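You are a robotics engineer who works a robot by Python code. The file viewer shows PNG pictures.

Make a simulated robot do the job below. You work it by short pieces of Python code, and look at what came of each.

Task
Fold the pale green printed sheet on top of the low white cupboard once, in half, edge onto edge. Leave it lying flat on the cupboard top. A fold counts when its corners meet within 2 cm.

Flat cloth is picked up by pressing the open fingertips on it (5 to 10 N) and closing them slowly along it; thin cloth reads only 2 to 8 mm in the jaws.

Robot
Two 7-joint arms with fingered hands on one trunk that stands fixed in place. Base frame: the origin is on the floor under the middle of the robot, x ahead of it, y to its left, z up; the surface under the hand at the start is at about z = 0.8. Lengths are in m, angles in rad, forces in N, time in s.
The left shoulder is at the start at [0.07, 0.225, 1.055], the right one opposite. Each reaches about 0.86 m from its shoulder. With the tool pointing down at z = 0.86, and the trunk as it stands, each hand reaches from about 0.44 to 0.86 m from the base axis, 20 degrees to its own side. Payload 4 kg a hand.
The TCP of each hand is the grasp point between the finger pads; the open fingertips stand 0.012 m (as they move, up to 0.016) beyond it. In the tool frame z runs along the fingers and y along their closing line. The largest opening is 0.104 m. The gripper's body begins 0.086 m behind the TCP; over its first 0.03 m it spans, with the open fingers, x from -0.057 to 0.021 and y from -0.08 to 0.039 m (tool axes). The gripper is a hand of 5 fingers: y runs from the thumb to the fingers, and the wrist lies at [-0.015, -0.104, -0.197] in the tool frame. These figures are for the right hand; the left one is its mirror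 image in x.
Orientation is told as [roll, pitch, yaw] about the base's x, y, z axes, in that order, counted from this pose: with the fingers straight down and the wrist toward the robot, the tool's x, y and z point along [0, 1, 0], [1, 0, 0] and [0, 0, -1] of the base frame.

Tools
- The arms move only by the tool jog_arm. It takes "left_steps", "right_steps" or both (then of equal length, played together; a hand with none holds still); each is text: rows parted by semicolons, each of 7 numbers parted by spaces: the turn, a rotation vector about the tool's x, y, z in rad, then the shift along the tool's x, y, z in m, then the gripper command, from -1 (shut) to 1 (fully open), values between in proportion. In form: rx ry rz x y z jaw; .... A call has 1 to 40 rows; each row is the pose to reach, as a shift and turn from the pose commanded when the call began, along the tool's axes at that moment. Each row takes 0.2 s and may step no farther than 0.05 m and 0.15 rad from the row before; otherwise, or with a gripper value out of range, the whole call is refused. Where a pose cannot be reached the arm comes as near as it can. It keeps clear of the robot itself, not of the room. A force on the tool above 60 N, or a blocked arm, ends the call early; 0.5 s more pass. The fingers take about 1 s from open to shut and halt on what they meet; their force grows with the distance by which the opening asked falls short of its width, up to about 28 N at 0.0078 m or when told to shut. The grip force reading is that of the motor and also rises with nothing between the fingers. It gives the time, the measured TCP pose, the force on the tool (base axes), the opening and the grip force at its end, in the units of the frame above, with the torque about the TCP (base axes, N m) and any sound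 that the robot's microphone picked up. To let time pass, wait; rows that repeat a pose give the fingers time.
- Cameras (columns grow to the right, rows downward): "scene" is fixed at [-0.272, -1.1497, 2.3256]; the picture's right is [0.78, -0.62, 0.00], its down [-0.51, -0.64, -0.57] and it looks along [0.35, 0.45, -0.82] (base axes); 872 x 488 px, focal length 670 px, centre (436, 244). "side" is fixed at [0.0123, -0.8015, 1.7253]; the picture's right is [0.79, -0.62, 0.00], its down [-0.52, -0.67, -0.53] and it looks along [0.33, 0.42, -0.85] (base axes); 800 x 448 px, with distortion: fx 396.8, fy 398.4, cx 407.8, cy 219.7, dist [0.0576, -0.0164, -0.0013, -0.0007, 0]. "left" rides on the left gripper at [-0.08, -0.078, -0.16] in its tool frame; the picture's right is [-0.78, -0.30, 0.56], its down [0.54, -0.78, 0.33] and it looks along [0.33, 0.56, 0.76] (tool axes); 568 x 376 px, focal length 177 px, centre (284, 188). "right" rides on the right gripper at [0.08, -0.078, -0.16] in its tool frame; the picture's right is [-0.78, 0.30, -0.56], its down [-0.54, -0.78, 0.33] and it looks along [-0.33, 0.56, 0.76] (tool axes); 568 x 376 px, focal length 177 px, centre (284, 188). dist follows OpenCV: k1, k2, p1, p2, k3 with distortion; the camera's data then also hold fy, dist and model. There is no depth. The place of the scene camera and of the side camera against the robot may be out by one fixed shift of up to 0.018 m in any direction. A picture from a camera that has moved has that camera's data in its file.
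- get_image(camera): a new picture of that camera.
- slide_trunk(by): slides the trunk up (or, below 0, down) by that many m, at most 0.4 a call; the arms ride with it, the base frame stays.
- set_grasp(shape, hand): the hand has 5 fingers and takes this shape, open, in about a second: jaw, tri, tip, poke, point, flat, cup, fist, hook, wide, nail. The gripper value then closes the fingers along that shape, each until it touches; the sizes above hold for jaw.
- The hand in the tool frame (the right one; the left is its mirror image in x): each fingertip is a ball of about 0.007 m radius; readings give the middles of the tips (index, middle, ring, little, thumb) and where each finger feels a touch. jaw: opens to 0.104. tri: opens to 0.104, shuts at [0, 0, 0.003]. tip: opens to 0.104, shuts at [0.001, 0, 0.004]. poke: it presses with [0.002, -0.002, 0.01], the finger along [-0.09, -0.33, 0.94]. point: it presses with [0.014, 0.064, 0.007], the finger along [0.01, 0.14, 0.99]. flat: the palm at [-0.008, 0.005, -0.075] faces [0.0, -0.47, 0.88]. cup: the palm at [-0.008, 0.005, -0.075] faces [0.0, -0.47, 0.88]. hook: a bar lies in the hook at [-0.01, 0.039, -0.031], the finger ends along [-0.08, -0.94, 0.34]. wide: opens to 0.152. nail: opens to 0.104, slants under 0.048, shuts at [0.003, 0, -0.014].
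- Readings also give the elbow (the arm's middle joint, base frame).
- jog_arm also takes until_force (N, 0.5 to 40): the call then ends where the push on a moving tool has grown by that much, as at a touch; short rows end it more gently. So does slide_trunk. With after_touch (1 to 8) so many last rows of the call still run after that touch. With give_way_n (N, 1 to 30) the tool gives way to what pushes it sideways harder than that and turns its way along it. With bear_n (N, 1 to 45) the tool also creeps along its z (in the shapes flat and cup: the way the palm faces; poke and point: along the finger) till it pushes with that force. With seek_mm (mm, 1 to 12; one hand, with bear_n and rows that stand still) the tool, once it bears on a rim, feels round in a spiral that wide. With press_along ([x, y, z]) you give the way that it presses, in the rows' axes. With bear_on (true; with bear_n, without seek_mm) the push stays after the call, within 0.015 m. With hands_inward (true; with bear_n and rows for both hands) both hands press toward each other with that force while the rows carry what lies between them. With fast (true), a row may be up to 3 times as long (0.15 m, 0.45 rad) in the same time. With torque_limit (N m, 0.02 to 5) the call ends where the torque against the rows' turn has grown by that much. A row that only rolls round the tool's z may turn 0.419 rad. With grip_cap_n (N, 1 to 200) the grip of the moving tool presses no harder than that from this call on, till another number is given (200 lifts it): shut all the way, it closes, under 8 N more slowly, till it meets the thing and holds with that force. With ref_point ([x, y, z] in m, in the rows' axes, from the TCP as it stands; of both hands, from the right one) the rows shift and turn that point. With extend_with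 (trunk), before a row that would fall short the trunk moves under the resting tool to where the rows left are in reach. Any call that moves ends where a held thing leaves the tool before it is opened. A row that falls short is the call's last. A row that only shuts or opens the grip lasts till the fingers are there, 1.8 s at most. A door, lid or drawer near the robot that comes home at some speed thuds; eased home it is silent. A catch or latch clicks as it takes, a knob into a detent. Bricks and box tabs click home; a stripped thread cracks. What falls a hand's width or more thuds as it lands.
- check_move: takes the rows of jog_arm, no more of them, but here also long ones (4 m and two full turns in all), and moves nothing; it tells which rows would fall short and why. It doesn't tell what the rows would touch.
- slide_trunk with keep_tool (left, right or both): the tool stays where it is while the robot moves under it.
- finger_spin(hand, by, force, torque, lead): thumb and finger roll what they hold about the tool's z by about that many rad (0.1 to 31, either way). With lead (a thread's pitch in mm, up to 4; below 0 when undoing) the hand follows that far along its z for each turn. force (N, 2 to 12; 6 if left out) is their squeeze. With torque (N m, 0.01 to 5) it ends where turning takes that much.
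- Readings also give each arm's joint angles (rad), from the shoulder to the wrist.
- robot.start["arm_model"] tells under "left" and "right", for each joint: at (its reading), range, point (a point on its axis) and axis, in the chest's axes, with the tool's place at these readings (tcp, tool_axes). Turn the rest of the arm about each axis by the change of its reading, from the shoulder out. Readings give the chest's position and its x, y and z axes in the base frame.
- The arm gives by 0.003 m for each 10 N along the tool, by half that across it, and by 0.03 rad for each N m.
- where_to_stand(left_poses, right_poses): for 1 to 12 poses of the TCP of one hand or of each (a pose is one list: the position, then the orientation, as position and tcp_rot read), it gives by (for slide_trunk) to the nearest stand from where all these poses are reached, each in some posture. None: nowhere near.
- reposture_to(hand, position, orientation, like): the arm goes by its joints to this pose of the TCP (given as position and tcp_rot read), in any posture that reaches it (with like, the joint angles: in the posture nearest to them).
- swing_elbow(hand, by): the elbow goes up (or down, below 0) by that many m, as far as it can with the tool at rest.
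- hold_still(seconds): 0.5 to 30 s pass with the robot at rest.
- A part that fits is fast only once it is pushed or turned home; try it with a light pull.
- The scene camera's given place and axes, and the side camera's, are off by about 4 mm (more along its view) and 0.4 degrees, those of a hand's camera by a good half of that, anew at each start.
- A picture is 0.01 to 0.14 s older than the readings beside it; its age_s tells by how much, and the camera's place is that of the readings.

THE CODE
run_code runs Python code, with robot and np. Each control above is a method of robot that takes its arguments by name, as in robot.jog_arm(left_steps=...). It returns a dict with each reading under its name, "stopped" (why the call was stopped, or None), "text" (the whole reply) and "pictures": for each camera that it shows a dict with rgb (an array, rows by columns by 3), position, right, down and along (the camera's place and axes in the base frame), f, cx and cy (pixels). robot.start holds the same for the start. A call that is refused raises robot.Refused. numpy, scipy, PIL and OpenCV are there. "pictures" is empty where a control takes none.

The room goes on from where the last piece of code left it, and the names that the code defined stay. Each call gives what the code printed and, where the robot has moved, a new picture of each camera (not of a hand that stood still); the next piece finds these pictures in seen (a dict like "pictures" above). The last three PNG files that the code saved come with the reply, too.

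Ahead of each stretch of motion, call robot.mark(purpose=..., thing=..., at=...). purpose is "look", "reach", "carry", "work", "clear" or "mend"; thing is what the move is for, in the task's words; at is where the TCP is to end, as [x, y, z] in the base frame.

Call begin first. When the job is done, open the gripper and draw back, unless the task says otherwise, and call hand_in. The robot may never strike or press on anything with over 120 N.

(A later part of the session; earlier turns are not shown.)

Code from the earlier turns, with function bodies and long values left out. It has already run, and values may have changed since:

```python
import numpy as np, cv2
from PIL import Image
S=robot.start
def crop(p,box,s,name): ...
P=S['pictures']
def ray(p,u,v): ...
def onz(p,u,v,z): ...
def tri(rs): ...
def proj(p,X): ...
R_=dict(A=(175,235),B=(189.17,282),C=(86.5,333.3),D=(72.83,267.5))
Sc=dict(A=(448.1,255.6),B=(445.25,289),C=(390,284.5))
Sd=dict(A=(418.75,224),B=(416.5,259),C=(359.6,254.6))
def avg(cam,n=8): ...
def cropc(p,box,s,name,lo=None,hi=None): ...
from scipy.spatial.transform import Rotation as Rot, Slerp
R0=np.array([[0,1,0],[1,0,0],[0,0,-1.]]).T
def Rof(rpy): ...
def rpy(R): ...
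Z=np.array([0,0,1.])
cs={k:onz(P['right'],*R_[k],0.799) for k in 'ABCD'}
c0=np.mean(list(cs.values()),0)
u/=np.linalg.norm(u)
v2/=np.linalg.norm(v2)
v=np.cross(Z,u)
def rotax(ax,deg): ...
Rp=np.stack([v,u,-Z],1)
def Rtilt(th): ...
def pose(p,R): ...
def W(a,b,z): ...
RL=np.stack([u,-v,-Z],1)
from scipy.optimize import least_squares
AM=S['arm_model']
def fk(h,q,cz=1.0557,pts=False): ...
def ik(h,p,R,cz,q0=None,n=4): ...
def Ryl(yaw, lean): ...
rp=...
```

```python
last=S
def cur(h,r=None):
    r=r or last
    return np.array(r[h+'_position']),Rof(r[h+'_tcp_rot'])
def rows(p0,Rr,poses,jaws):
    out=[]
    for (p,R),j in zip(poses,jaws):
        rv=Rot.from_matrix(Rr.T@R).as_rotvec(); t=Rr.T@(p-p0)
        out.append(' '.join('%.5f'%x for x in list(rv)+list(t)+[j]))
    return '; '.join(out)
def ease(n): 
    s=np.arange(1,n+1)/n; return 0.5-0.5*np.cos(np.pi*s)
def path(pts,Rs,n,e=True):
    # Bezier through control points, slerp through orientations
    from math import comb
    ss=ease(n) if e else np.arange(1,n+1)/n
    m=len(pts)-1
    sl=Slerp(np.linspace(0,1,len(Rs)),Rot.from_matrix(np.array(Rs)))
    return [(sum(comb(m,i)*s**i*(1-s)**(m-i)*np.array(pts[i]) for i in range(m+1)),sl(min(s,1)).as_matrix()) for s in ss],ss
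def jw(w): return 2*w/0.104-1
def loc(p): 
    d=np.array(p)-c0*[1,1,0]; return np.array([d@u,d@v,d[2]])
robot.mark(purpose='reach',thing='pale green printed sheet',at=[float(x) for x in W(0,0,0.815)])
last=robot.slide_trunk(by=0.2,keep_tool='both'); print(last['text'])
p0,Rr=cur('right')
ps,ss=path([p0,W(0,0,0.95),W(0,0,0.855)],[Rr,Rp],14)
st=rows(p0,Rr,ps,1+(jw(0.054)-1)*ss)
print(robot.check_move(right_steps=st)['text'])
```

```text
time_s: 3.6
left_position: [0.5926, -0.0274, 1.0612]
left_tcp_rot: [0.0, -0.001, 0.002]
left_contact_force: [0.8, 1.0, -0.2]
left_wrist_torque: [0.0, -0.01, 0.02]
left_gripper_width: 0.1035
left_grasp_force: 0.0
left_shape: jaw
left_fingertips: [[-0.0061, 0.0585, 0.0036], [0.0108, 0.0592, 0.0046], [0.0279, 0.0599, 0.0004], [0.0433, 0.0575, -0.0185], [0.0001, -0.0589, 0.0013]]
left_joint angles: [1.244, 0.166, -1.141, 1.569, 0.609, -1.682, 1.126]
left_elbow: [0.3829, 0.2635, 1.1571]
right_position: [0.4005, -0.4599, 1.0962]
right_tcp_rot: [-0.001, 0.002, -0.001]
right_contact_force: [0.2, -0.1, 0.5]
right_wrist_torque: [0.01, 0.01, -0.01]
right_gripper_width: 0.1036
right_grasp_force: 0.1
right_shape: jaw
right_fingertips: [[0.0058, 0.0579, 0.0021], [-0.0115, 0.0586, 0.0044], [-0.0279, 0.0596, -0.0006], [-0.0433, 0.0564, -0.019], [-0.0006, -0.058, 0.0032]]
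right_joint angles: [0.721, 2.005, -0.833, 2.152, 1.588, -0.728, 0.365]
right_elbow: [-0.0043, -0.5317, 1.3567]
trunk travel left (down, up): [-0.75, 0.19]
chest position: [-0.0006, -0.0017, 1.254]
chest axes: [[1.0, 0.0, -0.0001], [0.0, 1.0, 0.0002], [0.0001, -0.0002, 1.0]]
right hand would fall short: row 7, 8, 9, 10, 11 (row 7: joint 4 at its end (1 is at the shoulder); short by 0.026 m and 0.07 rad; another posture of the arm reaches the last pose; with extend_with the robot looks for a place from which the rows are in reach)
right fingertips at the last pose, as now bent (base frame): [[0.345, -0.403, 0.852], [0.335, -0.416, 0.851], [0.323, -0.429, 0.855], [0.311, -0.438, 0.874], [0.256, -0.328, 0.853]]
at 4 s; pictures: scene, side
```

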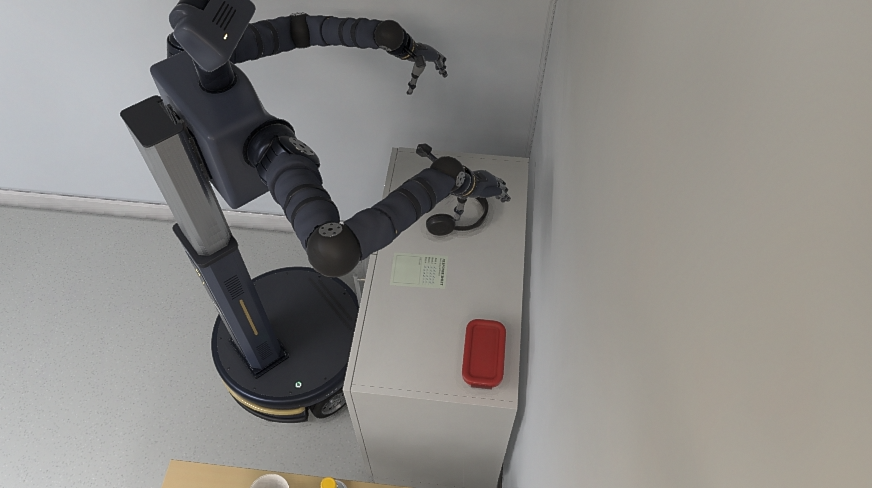

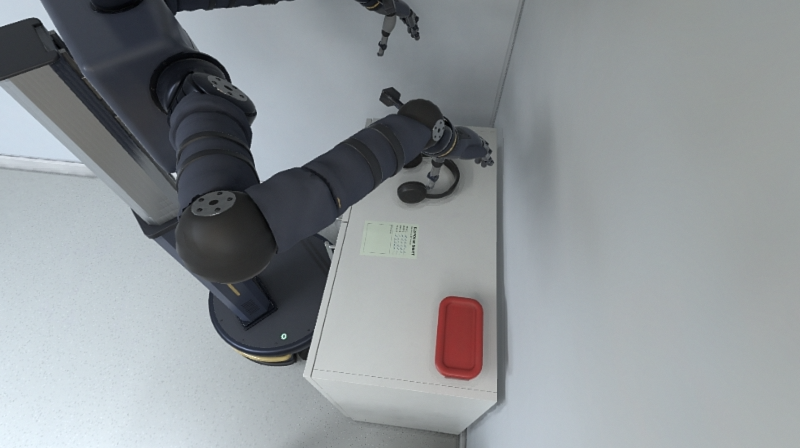

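```python
p0,Rr=cur('right')
ps,ss=path([p0,W(0.08,0,0.88),W(0,0,0.84)],[Rr,Rp],14)
st=rows(p0,Rr,ps,1+(jw(0.054)-1)*ss)
t=robot.check_move(right_steps=st)['text'];print(t)
if 'short' not in t:
    last=robot.jog_arm(right_steps=st); print(last['text']); cmdR=ps[-1]
```

```text
every row is in reach
right fingertips at the last pose, as now bent (base frame): [[0.345, -0.403, 0.837], [0.335, -0.416, 0.836], [0.323, -0.429, 0.84], [0.311, -0.438, 0.859], [0.256, -0.328, 0.838]]
time_s: 6.9
left_position: [0.592, -0.0291, 1.0604]
left_tcp_rot: [0.0, -0.001, 0.002]
left_contact_force: [0.6, -0.5, 0.0]
left_wrist_torque: [0.01, -0.02, 0.02]
left_gripper_width: 0.1035
left_grasp_force: 0.1
left_shape: jaw
left_fingertips: [[-0.0061, 0.0585, 0.0036], [0.0108, 0.0592, 0.0046], [0.0279, 0.0599, 0.0004], [0.0433, 0.0575, -0.0185], [0.0001, -0.0589, 0.0013]]
left_joint angles: [1.246, 0.164, -1.141, 1.569, 0.611, -1.682, 1.126]
left_elbow: [0.3829, 0.2635, 1.1571]
right_position: [0.2982, -0.369, 0.84]
right_tcp_rot: [0.007, -0.001, -0.751]
right_contact_force: [0.0, -0.2, 0.2]
right_wrist_torque: [-0.01, 0.01, 0.0]
right_gripper_width: 0.0542
right_grasp_force: 0.0
right_shape: jaw
right_fingertips: [[0.0065, 0.0345, 0.0041], [-0.0109, 0.0341, 0.0042], [-0.027, 0.0351, -0.0007], [-0.0433, 0.0373, -0.0123], [-0.0003, -0.0349, 0.0038]]
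right_joint angles: [0.546, 1.44, -1.539, 2.395, 0.063, -1.377, 2.169]
right_elbow: [0.1045, -0.5519, 1.2025]
right joints allow a turn about the tool's z of: [1.222, -1.396]
trunk travel left (down, up): [-0.75, 0.19]
chest position: [-0.0006, -0.0017, 1.254]
chest axes: [[1.0, 0.0, -0.0001], [0.0, 1.0, 0.0002], [0.0001, -0.0002, 1.0]]
at 7 s; pictures: scene, right, side
```

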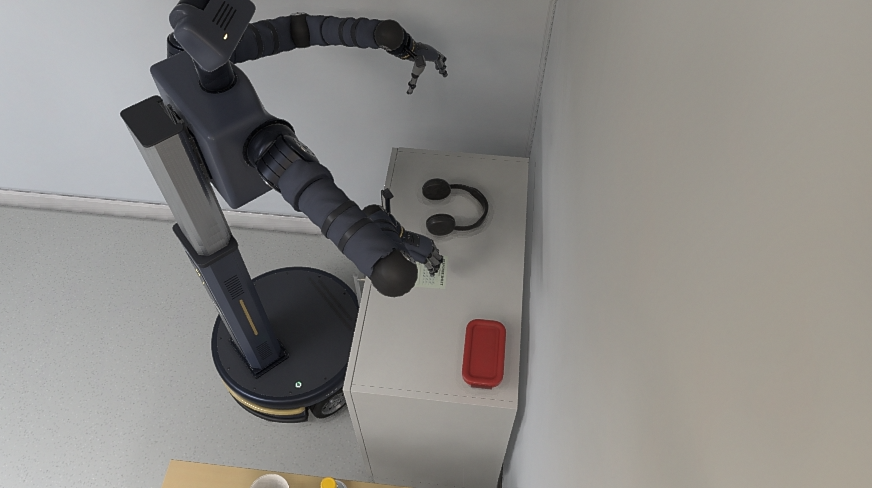

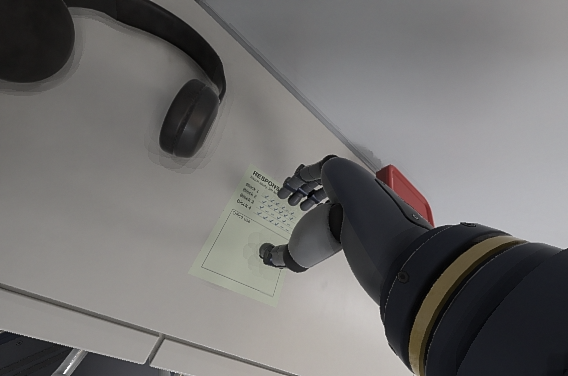

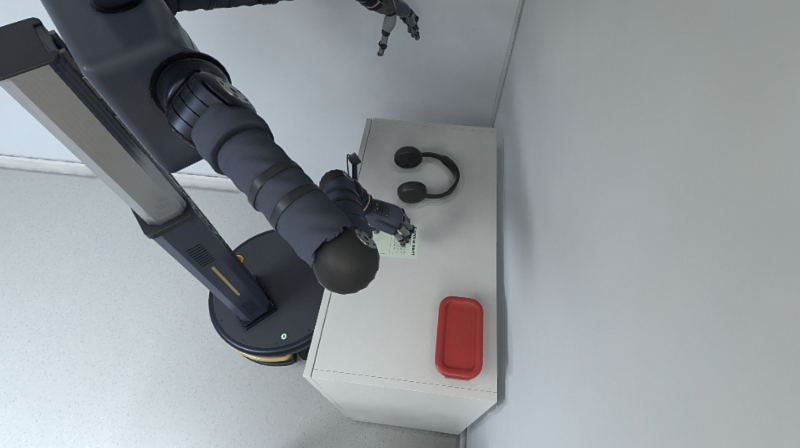

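```python
p1=seen['right']
def overlay(p,box,s,name,pts=(),lines=()):
    im=np.array(Image.fromarray(p['rgb']).crop(box).resize(((box[2]-box[0])*s,(box[3]-box[1])*s),Image.BICUBIC))
    f=lambda X:tuple(int(round(x)) for x in (proj(p,X)[0]-box[:2])*s)
    for X in pts: cv2.circle(im,f(X),4,(255,0,0),1)
    for a,b in lines: cv2.line(im,f(a),f(b),(0,0,255),1)
    Image.fromarray(im).save(name)
def tips(h,r=None):
    r=r or last; p,R=cur(h,r); return np.array(r[h+'_fingertips'])@R.T+p
overlay(p1,(175,150,335,320),6,'a.png',list(cs.values())+list(tips('right')),[(W(0,-.06,.799),W(0,.06,.799))])
```

```text
at 7 s; pictures: a.png
```

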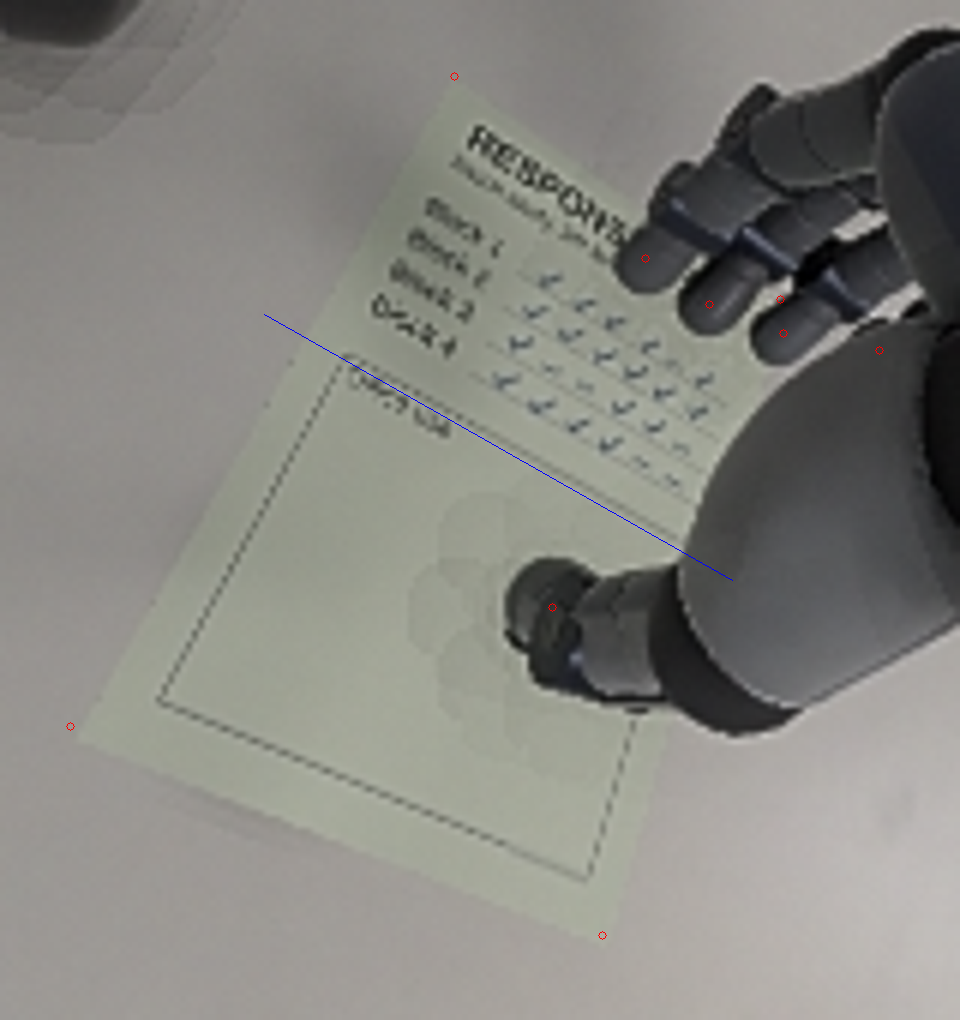

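```python
ob=dict(A=(457,82),D=(73,737),C=(608,944))
ob={k:(175+a/6,150+b/6) for k,(a,b) in ob.items()}
for k in ob:
    x,e=tri([ray(p1,*ob[k]),ray(P['right'],*R_[k])])
    print(k,loc(onz(p1,*ob[k],0.800)),loc(cs[k]),loc(x),e)
print(loc(last['right_position']),[loc(t) for t in tips('right')])
```

```text
A [0.0717 0.0504 0.8   ] [0.0733 0.0515 0.799 ] [0.073  0.0509 0.7986] [0.0007, 0.0007]
D [-0.0751  0.0513  0.8   ] [-0.0739  0.0523  0.799 ] [-0.0745  0.0518  0.7989] [0.0008, 0.0008]
C [-0.0745 -0.0536  0.8   ] [-0.0735 -0.0523  0.799 ] [-0.0738 -0.0524  0.801 ] [0.0008, 0.0008]
[ 0.0008 -0.0012  0.84  ] [array([0.0353, 0.0054, 0.836 ]), array([ 0.035 , -0.012 ,  0.8358]), array([ 0.036 , -0.0281,  0.8405]), array([ 0.0382, -0.0445,  0.852 ]), array([-0.0341, -0.0015,  0.8362])]
at 7 s; pictures: none, as the robot has not moved
```

```python
robot.mark(purpose='reach',thing='pale green printed sheet',at=[float(x) for x in W(-0.0012,-0.0005,0.811)])
p0,Rr=cmdR
zs=[0.833,0.826,0.821,0.818,0.815,0.813,0.811,0.809,0.807,0.805,0.803]
ps=[(W(-0.0017,0.0005,z),Rp) for z in zs]
last=robot.jog_arm(right_steps=rows(p0,Rr,ps,[jw(0.054)]*len(ps)),until_force=3)
def show(h='right',r=None):
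    r=r or last
    print('stopped',r['stopped'],'t',r['time_s'])
    for l in r['text'].split('\n'):
        if not(l.startswith(('left','right','chest','trunk','time')) ) or (l.startswith(h) if h!='both' else l.startswith(('left','right'))): print(l)
    for hh in (('left','right') if h=='both' else (h,)):
        print(hh,'loc',loc(r[hh+'_position']),'tips',[loc(t).round(4).tolist() for t in tips(hh,r)])
show()
```

```text
stopped stopped in row 9 (right hand): the force on the tool changed by as much as was asked; the commanded pose now lies on the row's line, as far along as the tool got t 9.4
right_position: [0.2984, -0.3679, 0.8127]
right_tcp_rot: [0.007, -0.003, -0.751]
right_contact_force: [-0.7, -1.6, 1.0]
right_wrist_torque: [0.0, -0.03, -0.01]
right_gripper_width: 0.0535
right_grasp_force: 0.0
right_shape: jaw
right_fingertips: [[0.0065, 0.0345, 0.0041], [-0.0109, 0.0341, 0.0042], [-0.027, 0.0351, -0.0007], [-0.0433, 0.0373, -0.0123], [-0.0003, -0.0349, 0.0038]]
right_joint angles: [0.506, 1.379, -1.555, 2.314, 0.01, -1.358, 2.203]
right_elbow: [0.1091, -0.5459, 1.1836]
right joints allow a turn about the tool's z of: [1.222, -1.396]
stopped in row 9 (right hand): the force on the tool changed by as much as was asked; the commanded pose now lies on the row's line, as far along as the tool got
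right loc [ 0.0002 -0.0002  0.8127] tips [[0.0347, 0.0064, 0.8087], [0.0344, -0.011, 0.8085], [0.0354, -0.0272, 0.8133], [0.0376, -0.0435, 0.8248], [-0.0347, -0.0006, 0.8088]]
at 9 s; pictures: scene, right, side
```

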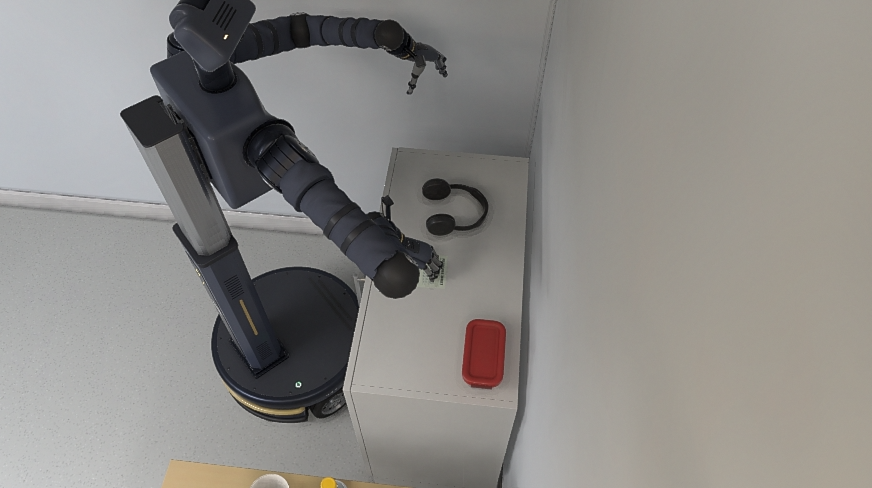

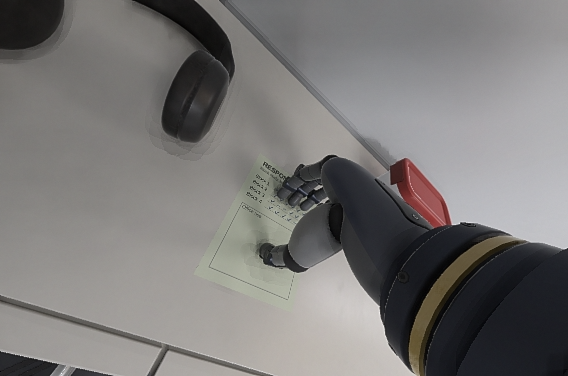

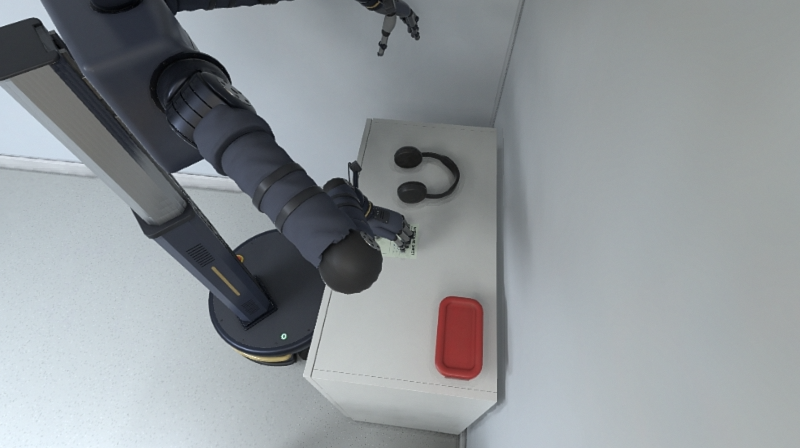

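```python
robot.mark(purpose='work',thing='pale green printed sheet: pinch up its midline',at=[float(x) for x in W(0,0,0.811)])
ws=[0.054]*4+list(np.linspace(0.054,0.030,7)[1:])
st='; '.join('0 0 0 0 0 0 %.4f'%jw(w) for w in ws)
last=robot.jog_arm(right_steps=st,bear_n=7,bear_on=True,grip_cap_n=14); show()
p=robot.get_image(camera='right')['pictures']['right']
overlay(p,(175,150,335,320),6,'a.png')
```

```text
stopped None t 14.1
right_position: [0.2984, -0.3674, 0.8116]
right_tcp_rot: [0.007, -0.002, -0.751]
right_contact_force: [0.2, -0.5, 7.5]
right_mean force: [0.5, -0.65, 6.63]
right_still pressing with: 7
right_wrist_torque: [0.05, 0.02, -0.02]
right_gripper_width: 0.0333
right_grasp_force: 8.9
right_shape: jaw
right_fingertips: [[0.0068, 0.0232, 0.0032], [-0.0117, 0.0218, 0.0038], [-0.0267, 0.0209, 0.0003], [-0.043, 0.0232, -0.0123], [0.0, -0.0229, 0.0024]]
right_touch: [[0.0101, 0.0241, 0.0125], -, -, -, [0.0036, -0.0262, 0.0127]]
right_joint angles: [0.504, 1.377, -1.552, 2.311, 0.01, -1.353, 2.203]
right_elbow: [0.1091, -0.5459, 1.1836]
right joints allow a turn about the tool's z of: [1.222, -1.396]
right loc [-0.0001  0.0001  0.8116] tips [[0.0231, 0.007, 0.8085], [0.0217, -0.0115, 0.8078], [0.0208, -0.0265, 0.8112], [0.0232, -0.0429, 0.8236], [-0.023, 0.0001, 0.8092]]
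at 14 s; pictures: scene, right, side, a.png
```

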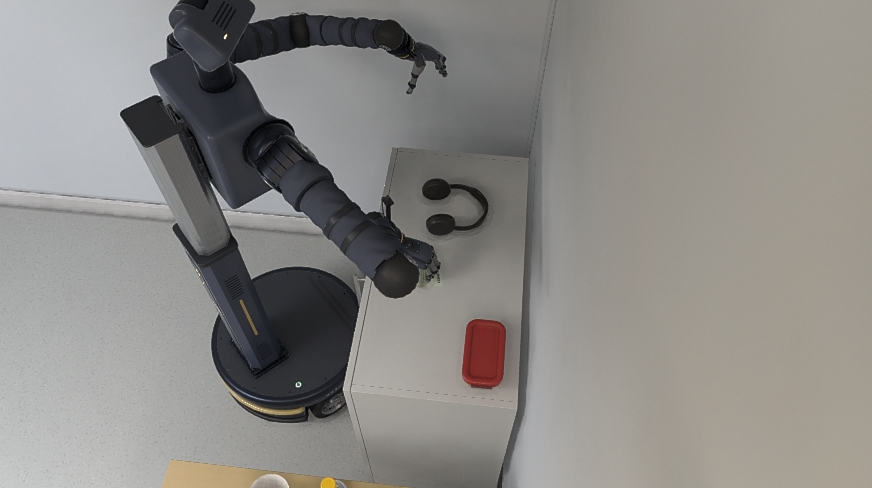

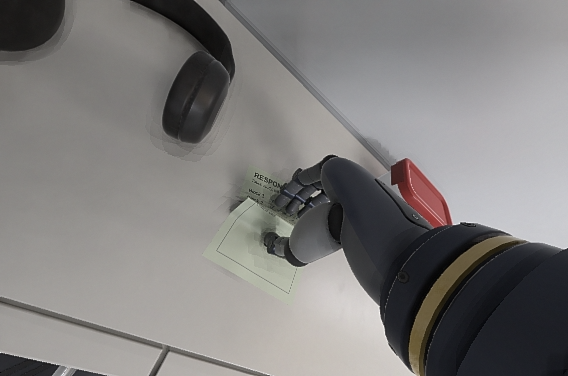

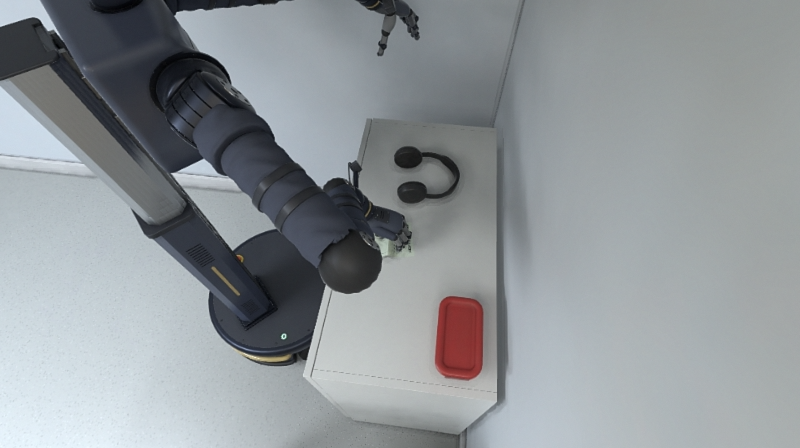

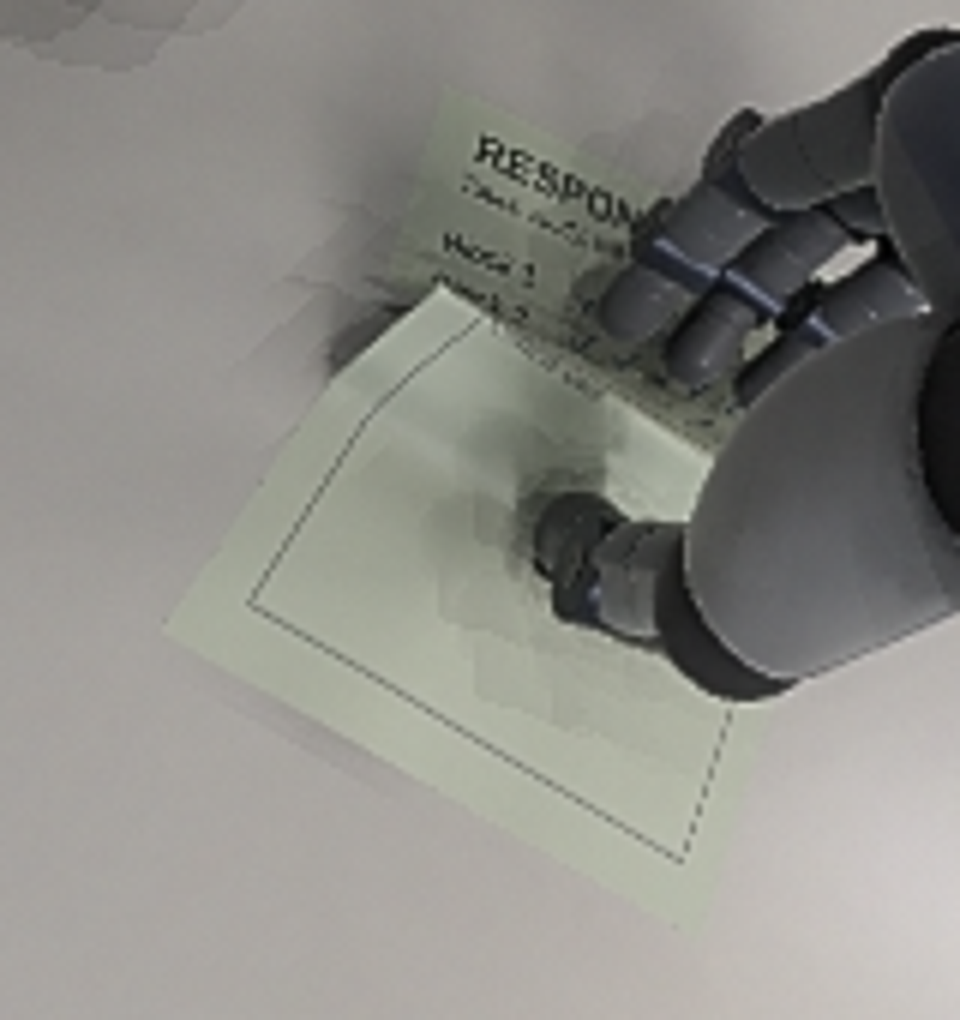

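```python
def px(box,s,a,b): return box[0]+a/s,box[1]+b/s
bx=(175,150,335,320)
for n,q in dict(D=(163,627),C=(697,942),A=(447,88),k1=(330,383),k2=(385,255)).items(): print(n,loc(onz(p,*px(bx,6,*q),0.801)))
for z in (0.81,0.815,0.82,0.825): print(z,loc(onz(p,*px(bx,6,441,284),z)),loc(onz(p,*px(bx,6,712,455),z)))
overlay(seen['side'],(360,210,440,280),10,'b.png')
```

```text
D [-0.0587  0.054   0.801 ]
C [-0.0696 -0.0482  0.801 ]
A [0.047  0.0572 0.801 ]
k1 [-0.0162  0.0498  0.801 ]
k2 [0.009 0.052 0.801]
0.81 [0.0053 0.0427 0.81  ] [ 0.0043 -0.0187  0.81  ]
0.815 [0.0027 0.0438 0.815 ] [ 0.0018 -0.0157  0.815 ]
0.82 [0.0001 0.045  0.82  ] [-0.0008 -0.0127  0.82  ]
0.825 [-0.0024  0.0461  0.825 ] [-0.0033 -0.0097  0.825 ]
at 14 s; pictures: b.png
```

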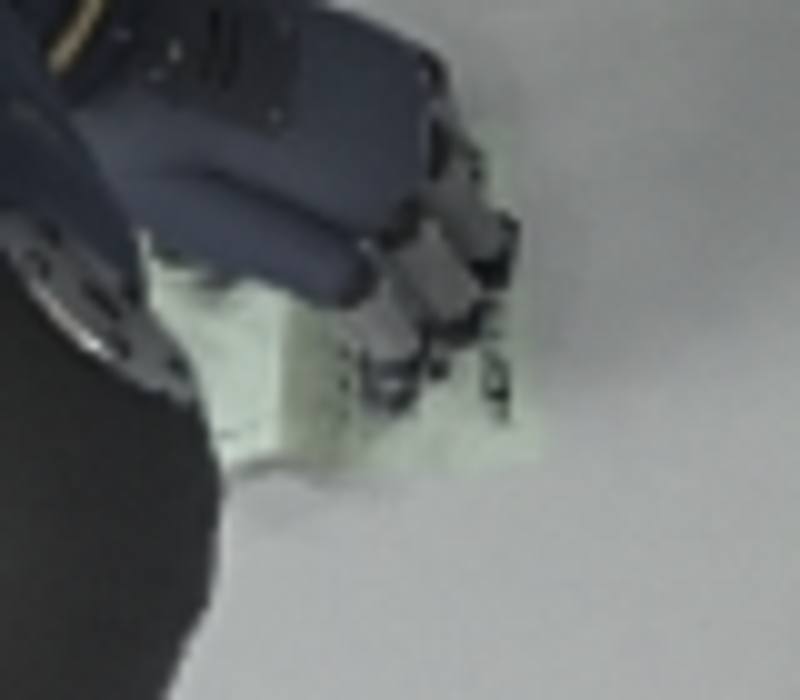

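```python
ws=list(np.linspace(0.030,0.014,5)[1:])
st='; '.join('0 0 0 0 0 0 %.4f'%jw(w) for w in ws)
last=robot.jog_arm(right_steps=st,bear_n=6,bear_on=True); show()
p=robot.get_image(camera='right')['pictures']['right']
overlay(p,(175,150,335,320),6,'a.png')
overlay(robot.get_image(camera='side')['pictures']['side'],(360,210,440,280),10,'b.png')
```

```text
stopped None t 15.8
right_position: [0.2985, -0.3671, 0.8114]
right_tcp_rot: [0.006, -0.007, -0.751]
right_contact_force: [1.4, -2.1, 8.5]
right_mean force: [0.46, -0.51, 6.32]
right_still pressing with: 6
right_wrist_torque: [-0.09, -0.14, 0.01]
right_gripper_width: 0.0115
right_grasp_force: 2.7
right_shape: jaw
right_fingertips: [[0.0064, 0.012, 0.0048], [-0.0111, 0.0126, 0.0039], [-0.027, 0.0101, 0.0007], [-0.0433, 0.0119, -0.0122], [-0.0002, -0.0094, 0.0024]]
right_touch: [[0.0092, 0.013, 0.0122], -, -, -, -]
right_joint angles: [0.501, 1.374, -1.552, 2.309, 0.005, -1.356, 2.204]
right_elbow: [0.1099, -0.5468, 1.1824]
right joints allow a turn about the tool's z of: [1.222, -1.396]
right loc [-0.0002  0.0004  0.8114] tips [[0.0118, 0.0069, 0.8067], [0.0124, -0.0106, 0.8075], [0.0099, -0.0266, 0.8106], [0.0117, -0.0429, 0.8234], [-0.0096, 0.0002, 0.8089]]
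at 16 s; pictures: scene, right, side, a.png, b.png
```

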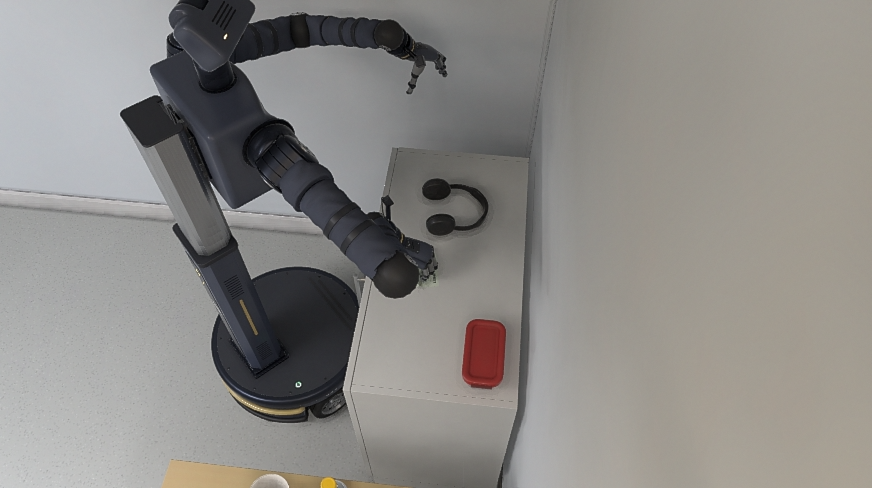

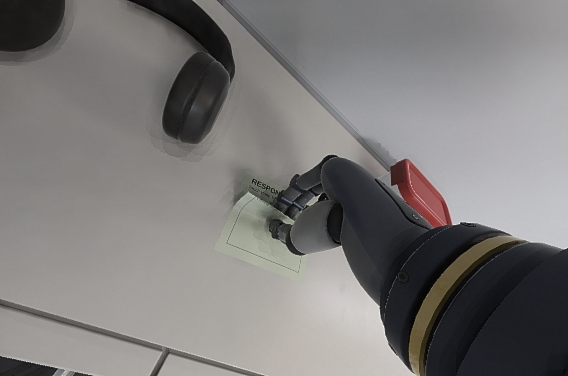

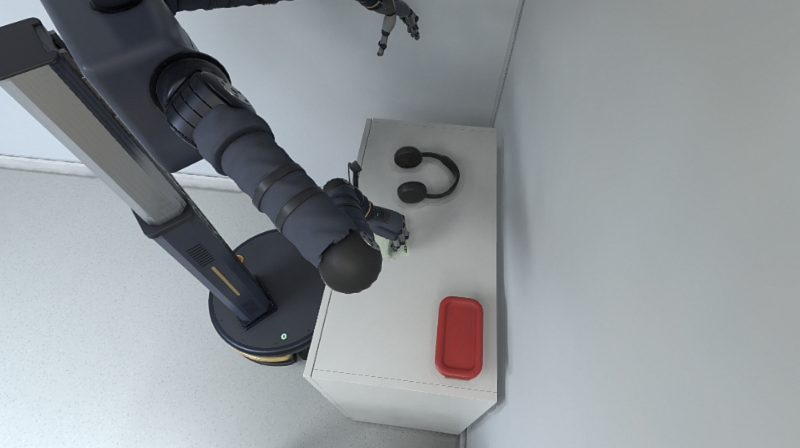

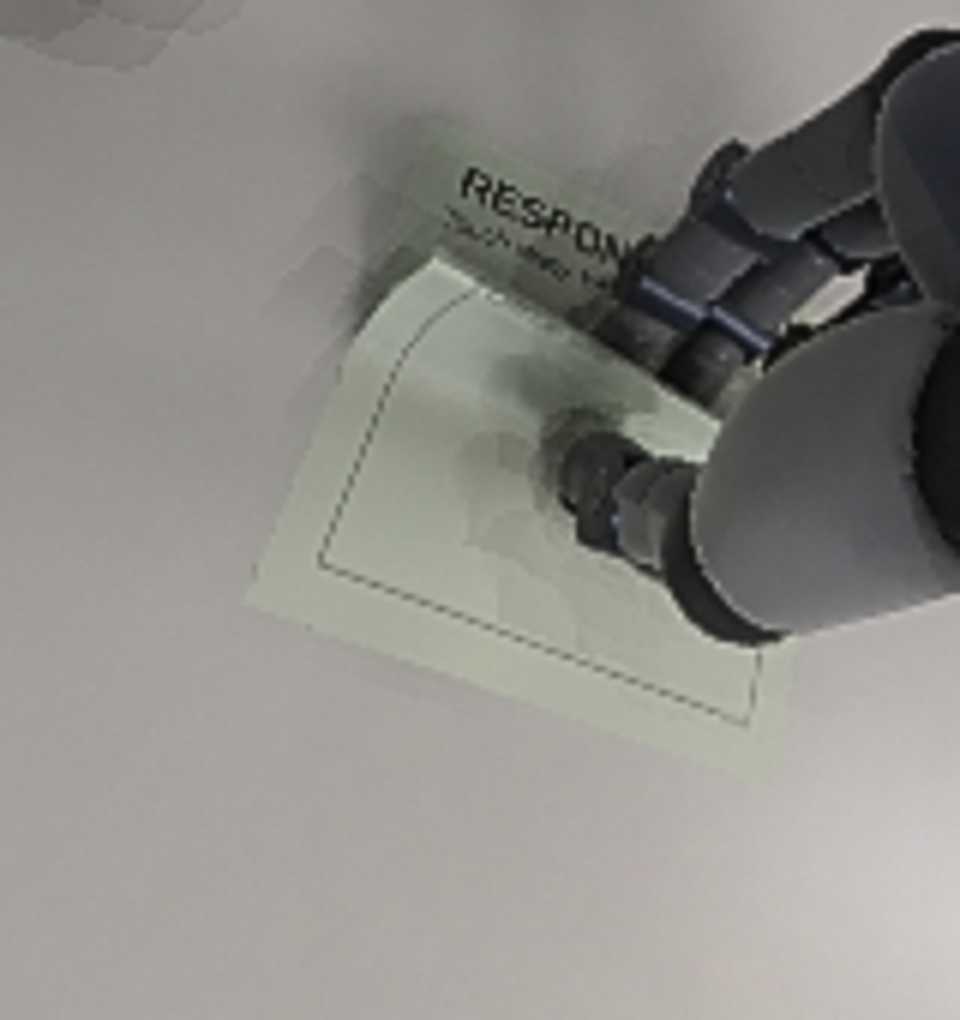

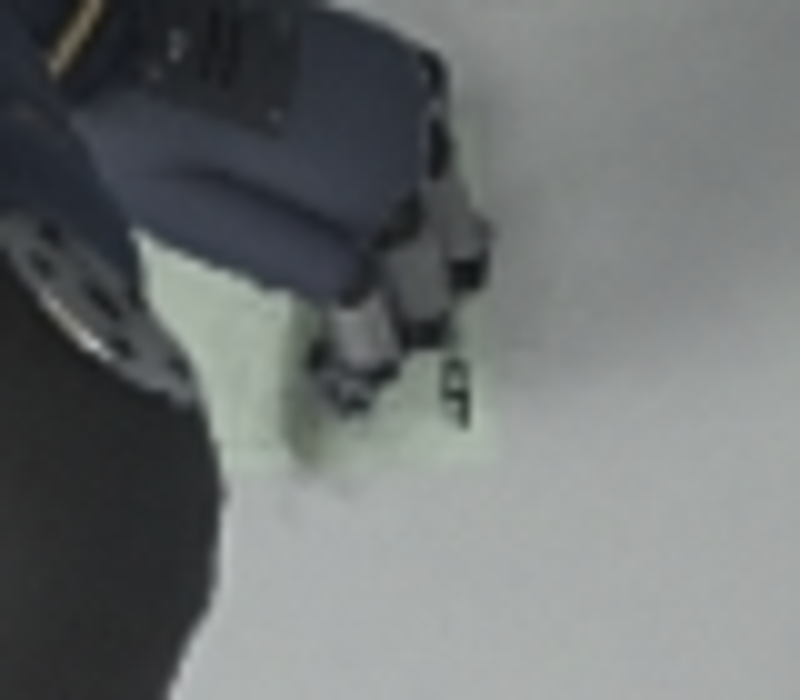

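```python
p0,Rr=cur('right')
st='0 0 0 0 0 -0.001 %.3f; 0 0 0 0 0 -0.002 -1; 0 0 0 0 0 -0.004 -1; 0 0 0 0 0 -0.007 -1'%jw(0.007)
robot.mark(purpose='work',thing='pale green printed sheet: lift it by its midline',at=[float(x) for x in W(0,0,0.85)])
base=(W(-0.0002,0.0004,0.8105),Rp)
ps=[(W(0,0,0.8115),Rp),(W(0,0,0.8125),Rp),(W(0,0,0.8145),Rp),(W(0,0,0.8175),Rp)]
pp,ss=path([W(0,0,0.8175),W(0,0,0.85)],[Rp,Rtilt(8)],6)
ps+=pp
js=[jw(0.007),-1,-1,-1]+[-1]*6
st=rows(*base,ps,js)
t=robot.check_move(right_steps=st)['text'];print(t)
if 'short' not in t:
    last=robot.jog_arm(right_steps=st); show(); cmdR=ps[-1]
    p=robot.get_image(camera='right')['pictures']['right']
    overlay(p,(175,150,335,320),6,'a.png')
    overlay(robot.get_image(camera='side')['pictures']['side'],(360,200,440,270),10,'b.png')
```

```text
every row is in reach
right fingertips at the last pose, as now bent (base frame): [[0.31, -0.371, 0.843], [0.299, -0.383, 0.844], [0.286, -0.393, 0.846], [0.278, -0.408, 0.859], [0.293, -0.361, 0.847]]
stopped None t 18.6
right_position: [0.2977, -0.3675, 0.8482]
right_tcp_rot: [0.001, 0.139, -0.752]
right_contact_force: [-0.4, 0.4, 0.4]
right_wrist_torque: [0.01, 0.01, -0.01]
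right_gripper_width: 0.0055
right_grasp_force: 14.5
right_shape: jaw
right_fingertips: [[0.0066, 0.0104, 0.0024], [-0.0111, 0.0074, 0.0028], [-0.0271, 0.0059, 0.0012], [-0.0431, 0.0081, -0.0119], [0.0004, -0.0016, 0.0]]
right_joint angles: [0.588, 1.504, -1.464, 2.388, 0.304, -1.253, 2.047]
right_elbow: [0.0946, -0.5503, 1.2189]
right joints allow a turn about the tool's z of: [1.396, -1.222]
right loc [-0.0006 -0.0004  0.8482] tips [[0.0094, 0.0062, 0.8444], [0.0064, -0.0115, 0.8444], [0.0052, -0.0275, 0.8462], [0.0092, -0.0435, 0.8588], [-0.0021, -0.0, 0.8484]]
at 19 s; pictures: scene, right, side, a.png, b.png
```

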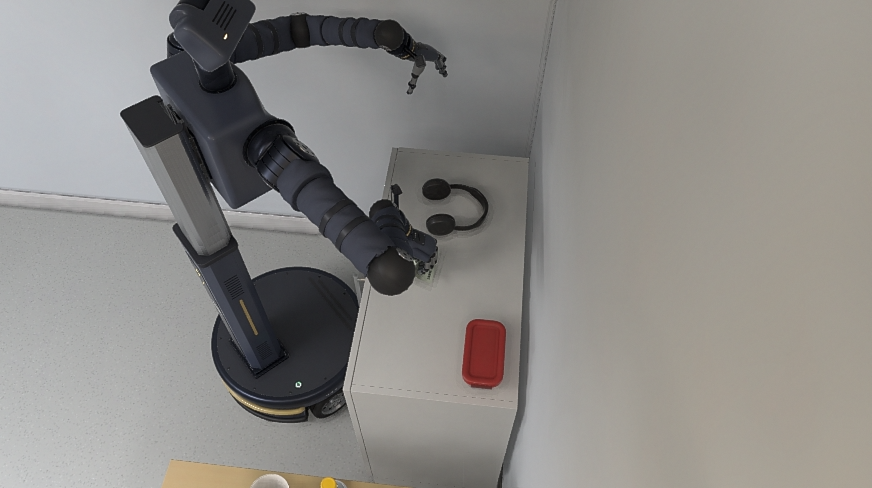

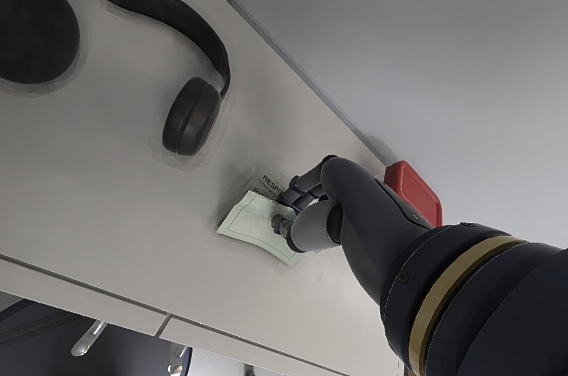

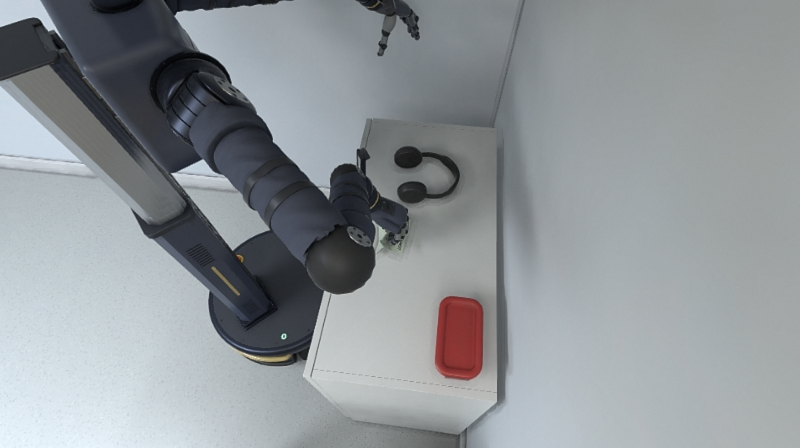

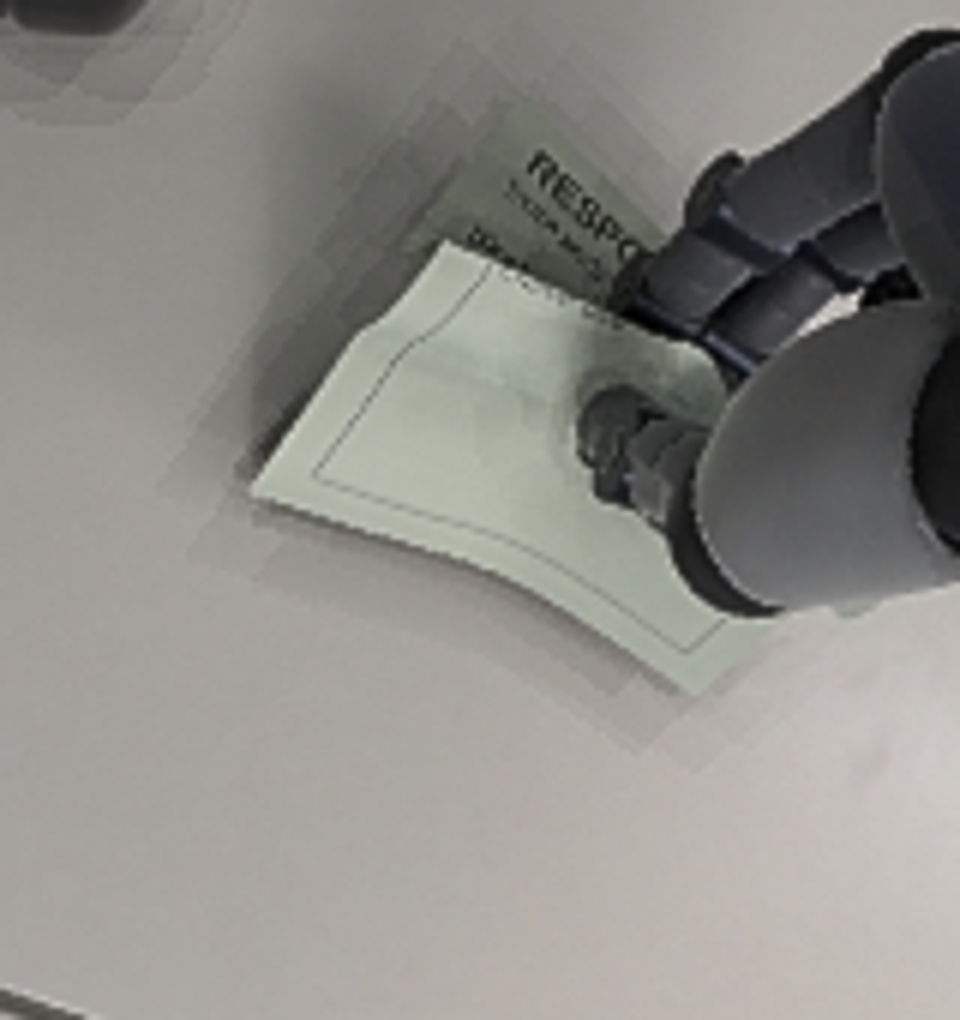

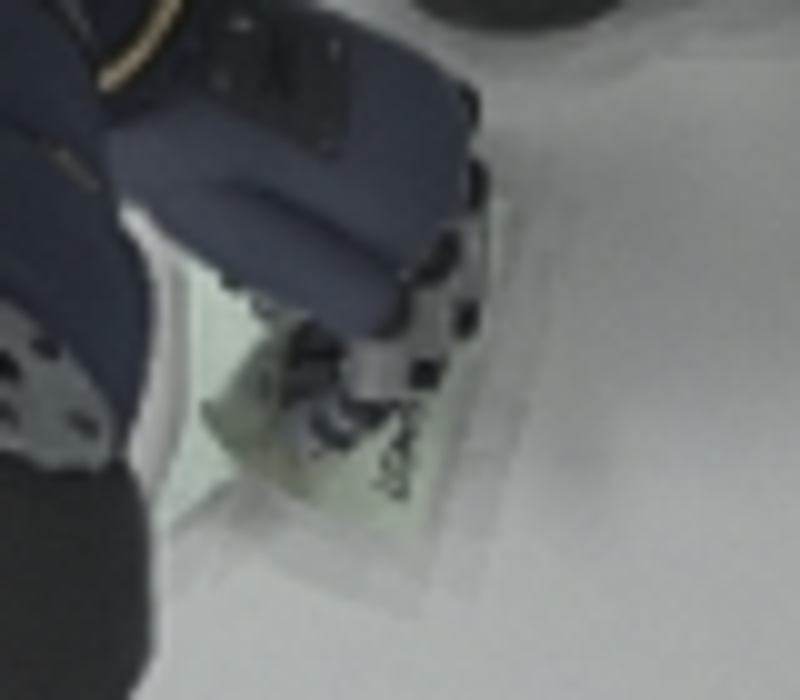

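```python
ps_=seen['side']; pc=seen['scene']
b2=(360,200,440,270)
# camera offset of side cam from the flat sheet
for k in 'ABC': print(k,loc(onz(P['side'],*Sd[k],0.801)),loc(onz(P['scene'],*Sc[k],0.801)))
print('C',[ (loc(x),e) for x,e in [tri([ray(p,*px(bx,6,697,695)),ray(ps_,*px(b2,10,160,540))])]])
print('B',[ (loc(x),e) for x,e in [tri([ray(p,*px(bx,6,850,615)),ray(ps_,*px(b2,10,420,590))])]])
print('A',[ (loc(x),e) for x,e in [tri([ray(p,*px(bx,6,520,100)),ray(ps_,*px(b2,10,505,195))])]])
for n,q in dict(D=(250,492),C=(697,695),A=(520,100),M=(490,572),ridge=(443,240)).items(): print(n,[loc(onz(p,*px(bx,6,*q),z)) for z in (0.801,0.815,0.83,0.86)])
overlay(pc,(390,230,460,300),12,'b.png')
overlay(ps_,(360,200,430,270),12,'c.png')
pl=robot.get_image(camera='left')['pictures']['left']; print(proj(pl,W(0,0,0.83)))
```

```text
A [0.0675 0.0559 0.801 ] [0.0673 0.059  0.801 ]
B [ 0.0695 -0.0503  0.801 ] [ 0.0675 -0.0477  0.801 ]
C [-0.0791 -0.0508  0.801 ] [-0.0798 -0.046   0.801 ]
C [(array([-0.0348, -0.0534,  0.817 ]), [0.0001, 0.0001])]
B [(array([ 0.0136, -0.0726,  0.828 ]), [0.0209, 0.0209])]
A [(array([0.0454, 0.0444, 0.8387]), [0.0003, 0.0003])]
D [array([-0.0371,  0.0451,  0.801 ]), array([-0.0384,  0.0473,  0.815 ]), array([-0.0397,  0.0496,  0.83  ]), array([-0.0425,  0.0543,  0.86  ])]
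C [array([-0.0331, -0.064 ,  0.801 ]), array([-0.0346, -0.0547,  0.815 ]), array([-0.0363, -0.0449,  0.83  ]), array([-0.0395, -0.0251,  0.86  ])]
A [array([0.0665, 0.0369, 0.801 ]), array([0.0586, 0.0397, 0.815 ]), array([0.05  , 0.0426, 0.83  ]), array([0.033 , 0.0484, 0.86  ])]
M [array([-0.0301, -0.0061,  0.801 ]), array([-0.0318, -0.0006,  0.815 ]), array([-0.0336,  0.0053,  0.83  ]), array([-0.0373,  0.0171,  0.86  ])]
ridge [array([0.0266, 0.0366, 0.801 ]), array([0.0212, 0.0393, 0.815 ]), array([0.0154, 0.0423, 0.83  ]), array([0.0039, 0.0482, 0.86  ])]
[[1218.4435  496.7416]]
at 19 s; pictures: b.png, c.png
```

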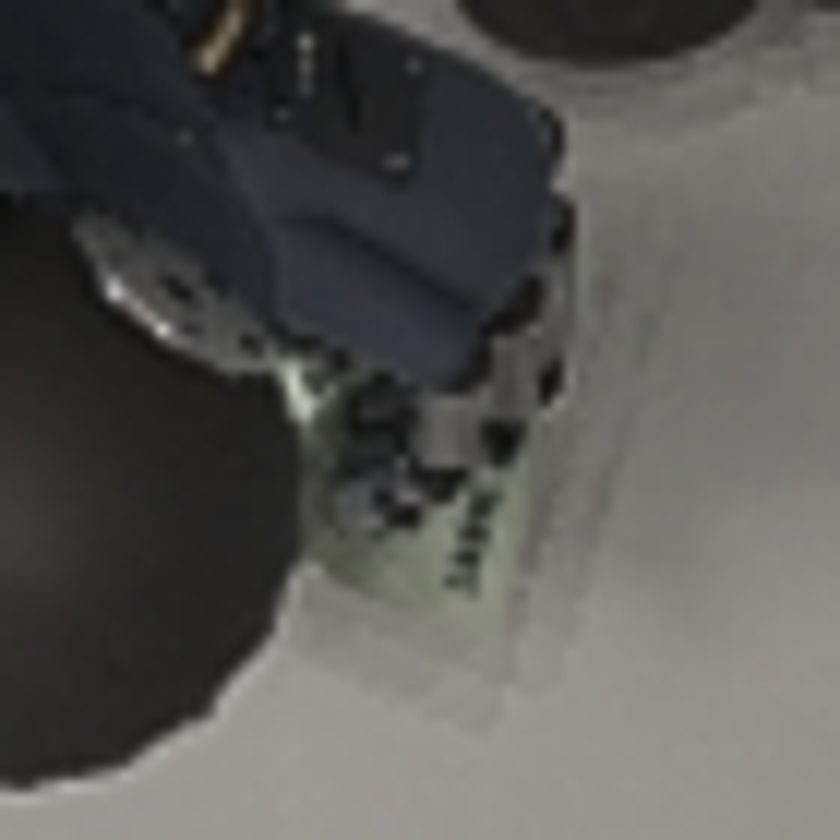

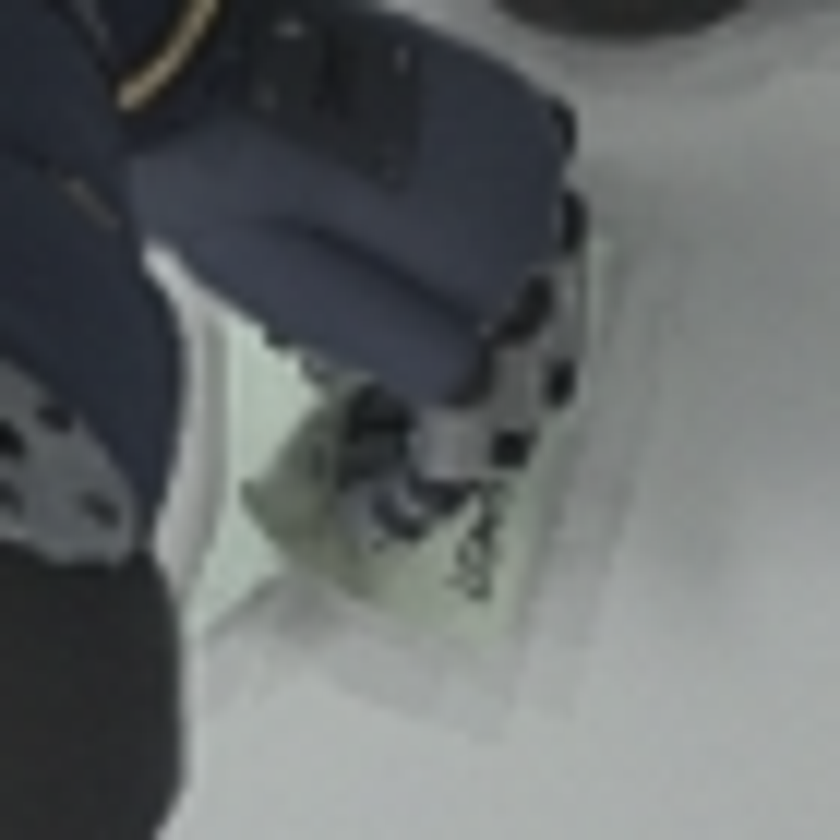

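```python
last=robot.jog_arm(right_steps='0 0 0 0 0 0 -1; 0 0 0 0 0 0 -1; 0 0 0 0 0 0 -1',grip_cap_n=4); show()
def snap(b1=(175,150,335,320),b2=(360,200,440,280)):
    global p,ps_
    p=robot.get_image(camera='right')['pictures']['right']; ps_=robot.get_image(camera='side')['pictures']['side']
    overlay(p,b1,6,'a.png'); overlay(ps_,b2,10,'b.png')
snap()
```

```text
stopped None t 19.6
right_position: [0.2979, -0.3676, 0.848]
right_tcp_rot: [0.001, 0.139, -0.752]
right_contact_force: [-0.9, 0.2, 0.2]
right_mean force: [0.07, 0.12, 0.18]
right_wrist_torque: [0.02, -0.02, -0.01]
right_gripper_width: 0.0028
right_grasp_force: 5.0
right_shape: jaw
right_fingertips: [[0.0062, 0.0098, 0.0033], [-0.0099, 0.0079, 0.0037], [-0.0273, 0.0051, 0.0012], [-0.0422, 0.0059, -0.0118], [0.0003, -0.003, 0.0008]]
right_joint angles: [0.588, 1.504, -1.464, 2.388, 0.304, -1.251, 2.046]
right_elbow: [0.0946, -0.5503, 1.2189]
right joints allow a turn about the tool's z of: [1.396, -1.222]
right loc [-0.0003 -0.0004  0.848 ] tips [[0.0089, 0.0058, 0.8434], [0.007, -0.0103, 0.8432], [0.0046, -0.0277, 0.8461], [0.0072, -0.0426, 0.8588], [-0.0034, -0.0001, 0.8476]]
at 20 s; pictures: scene, side, a.png, b.png
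```

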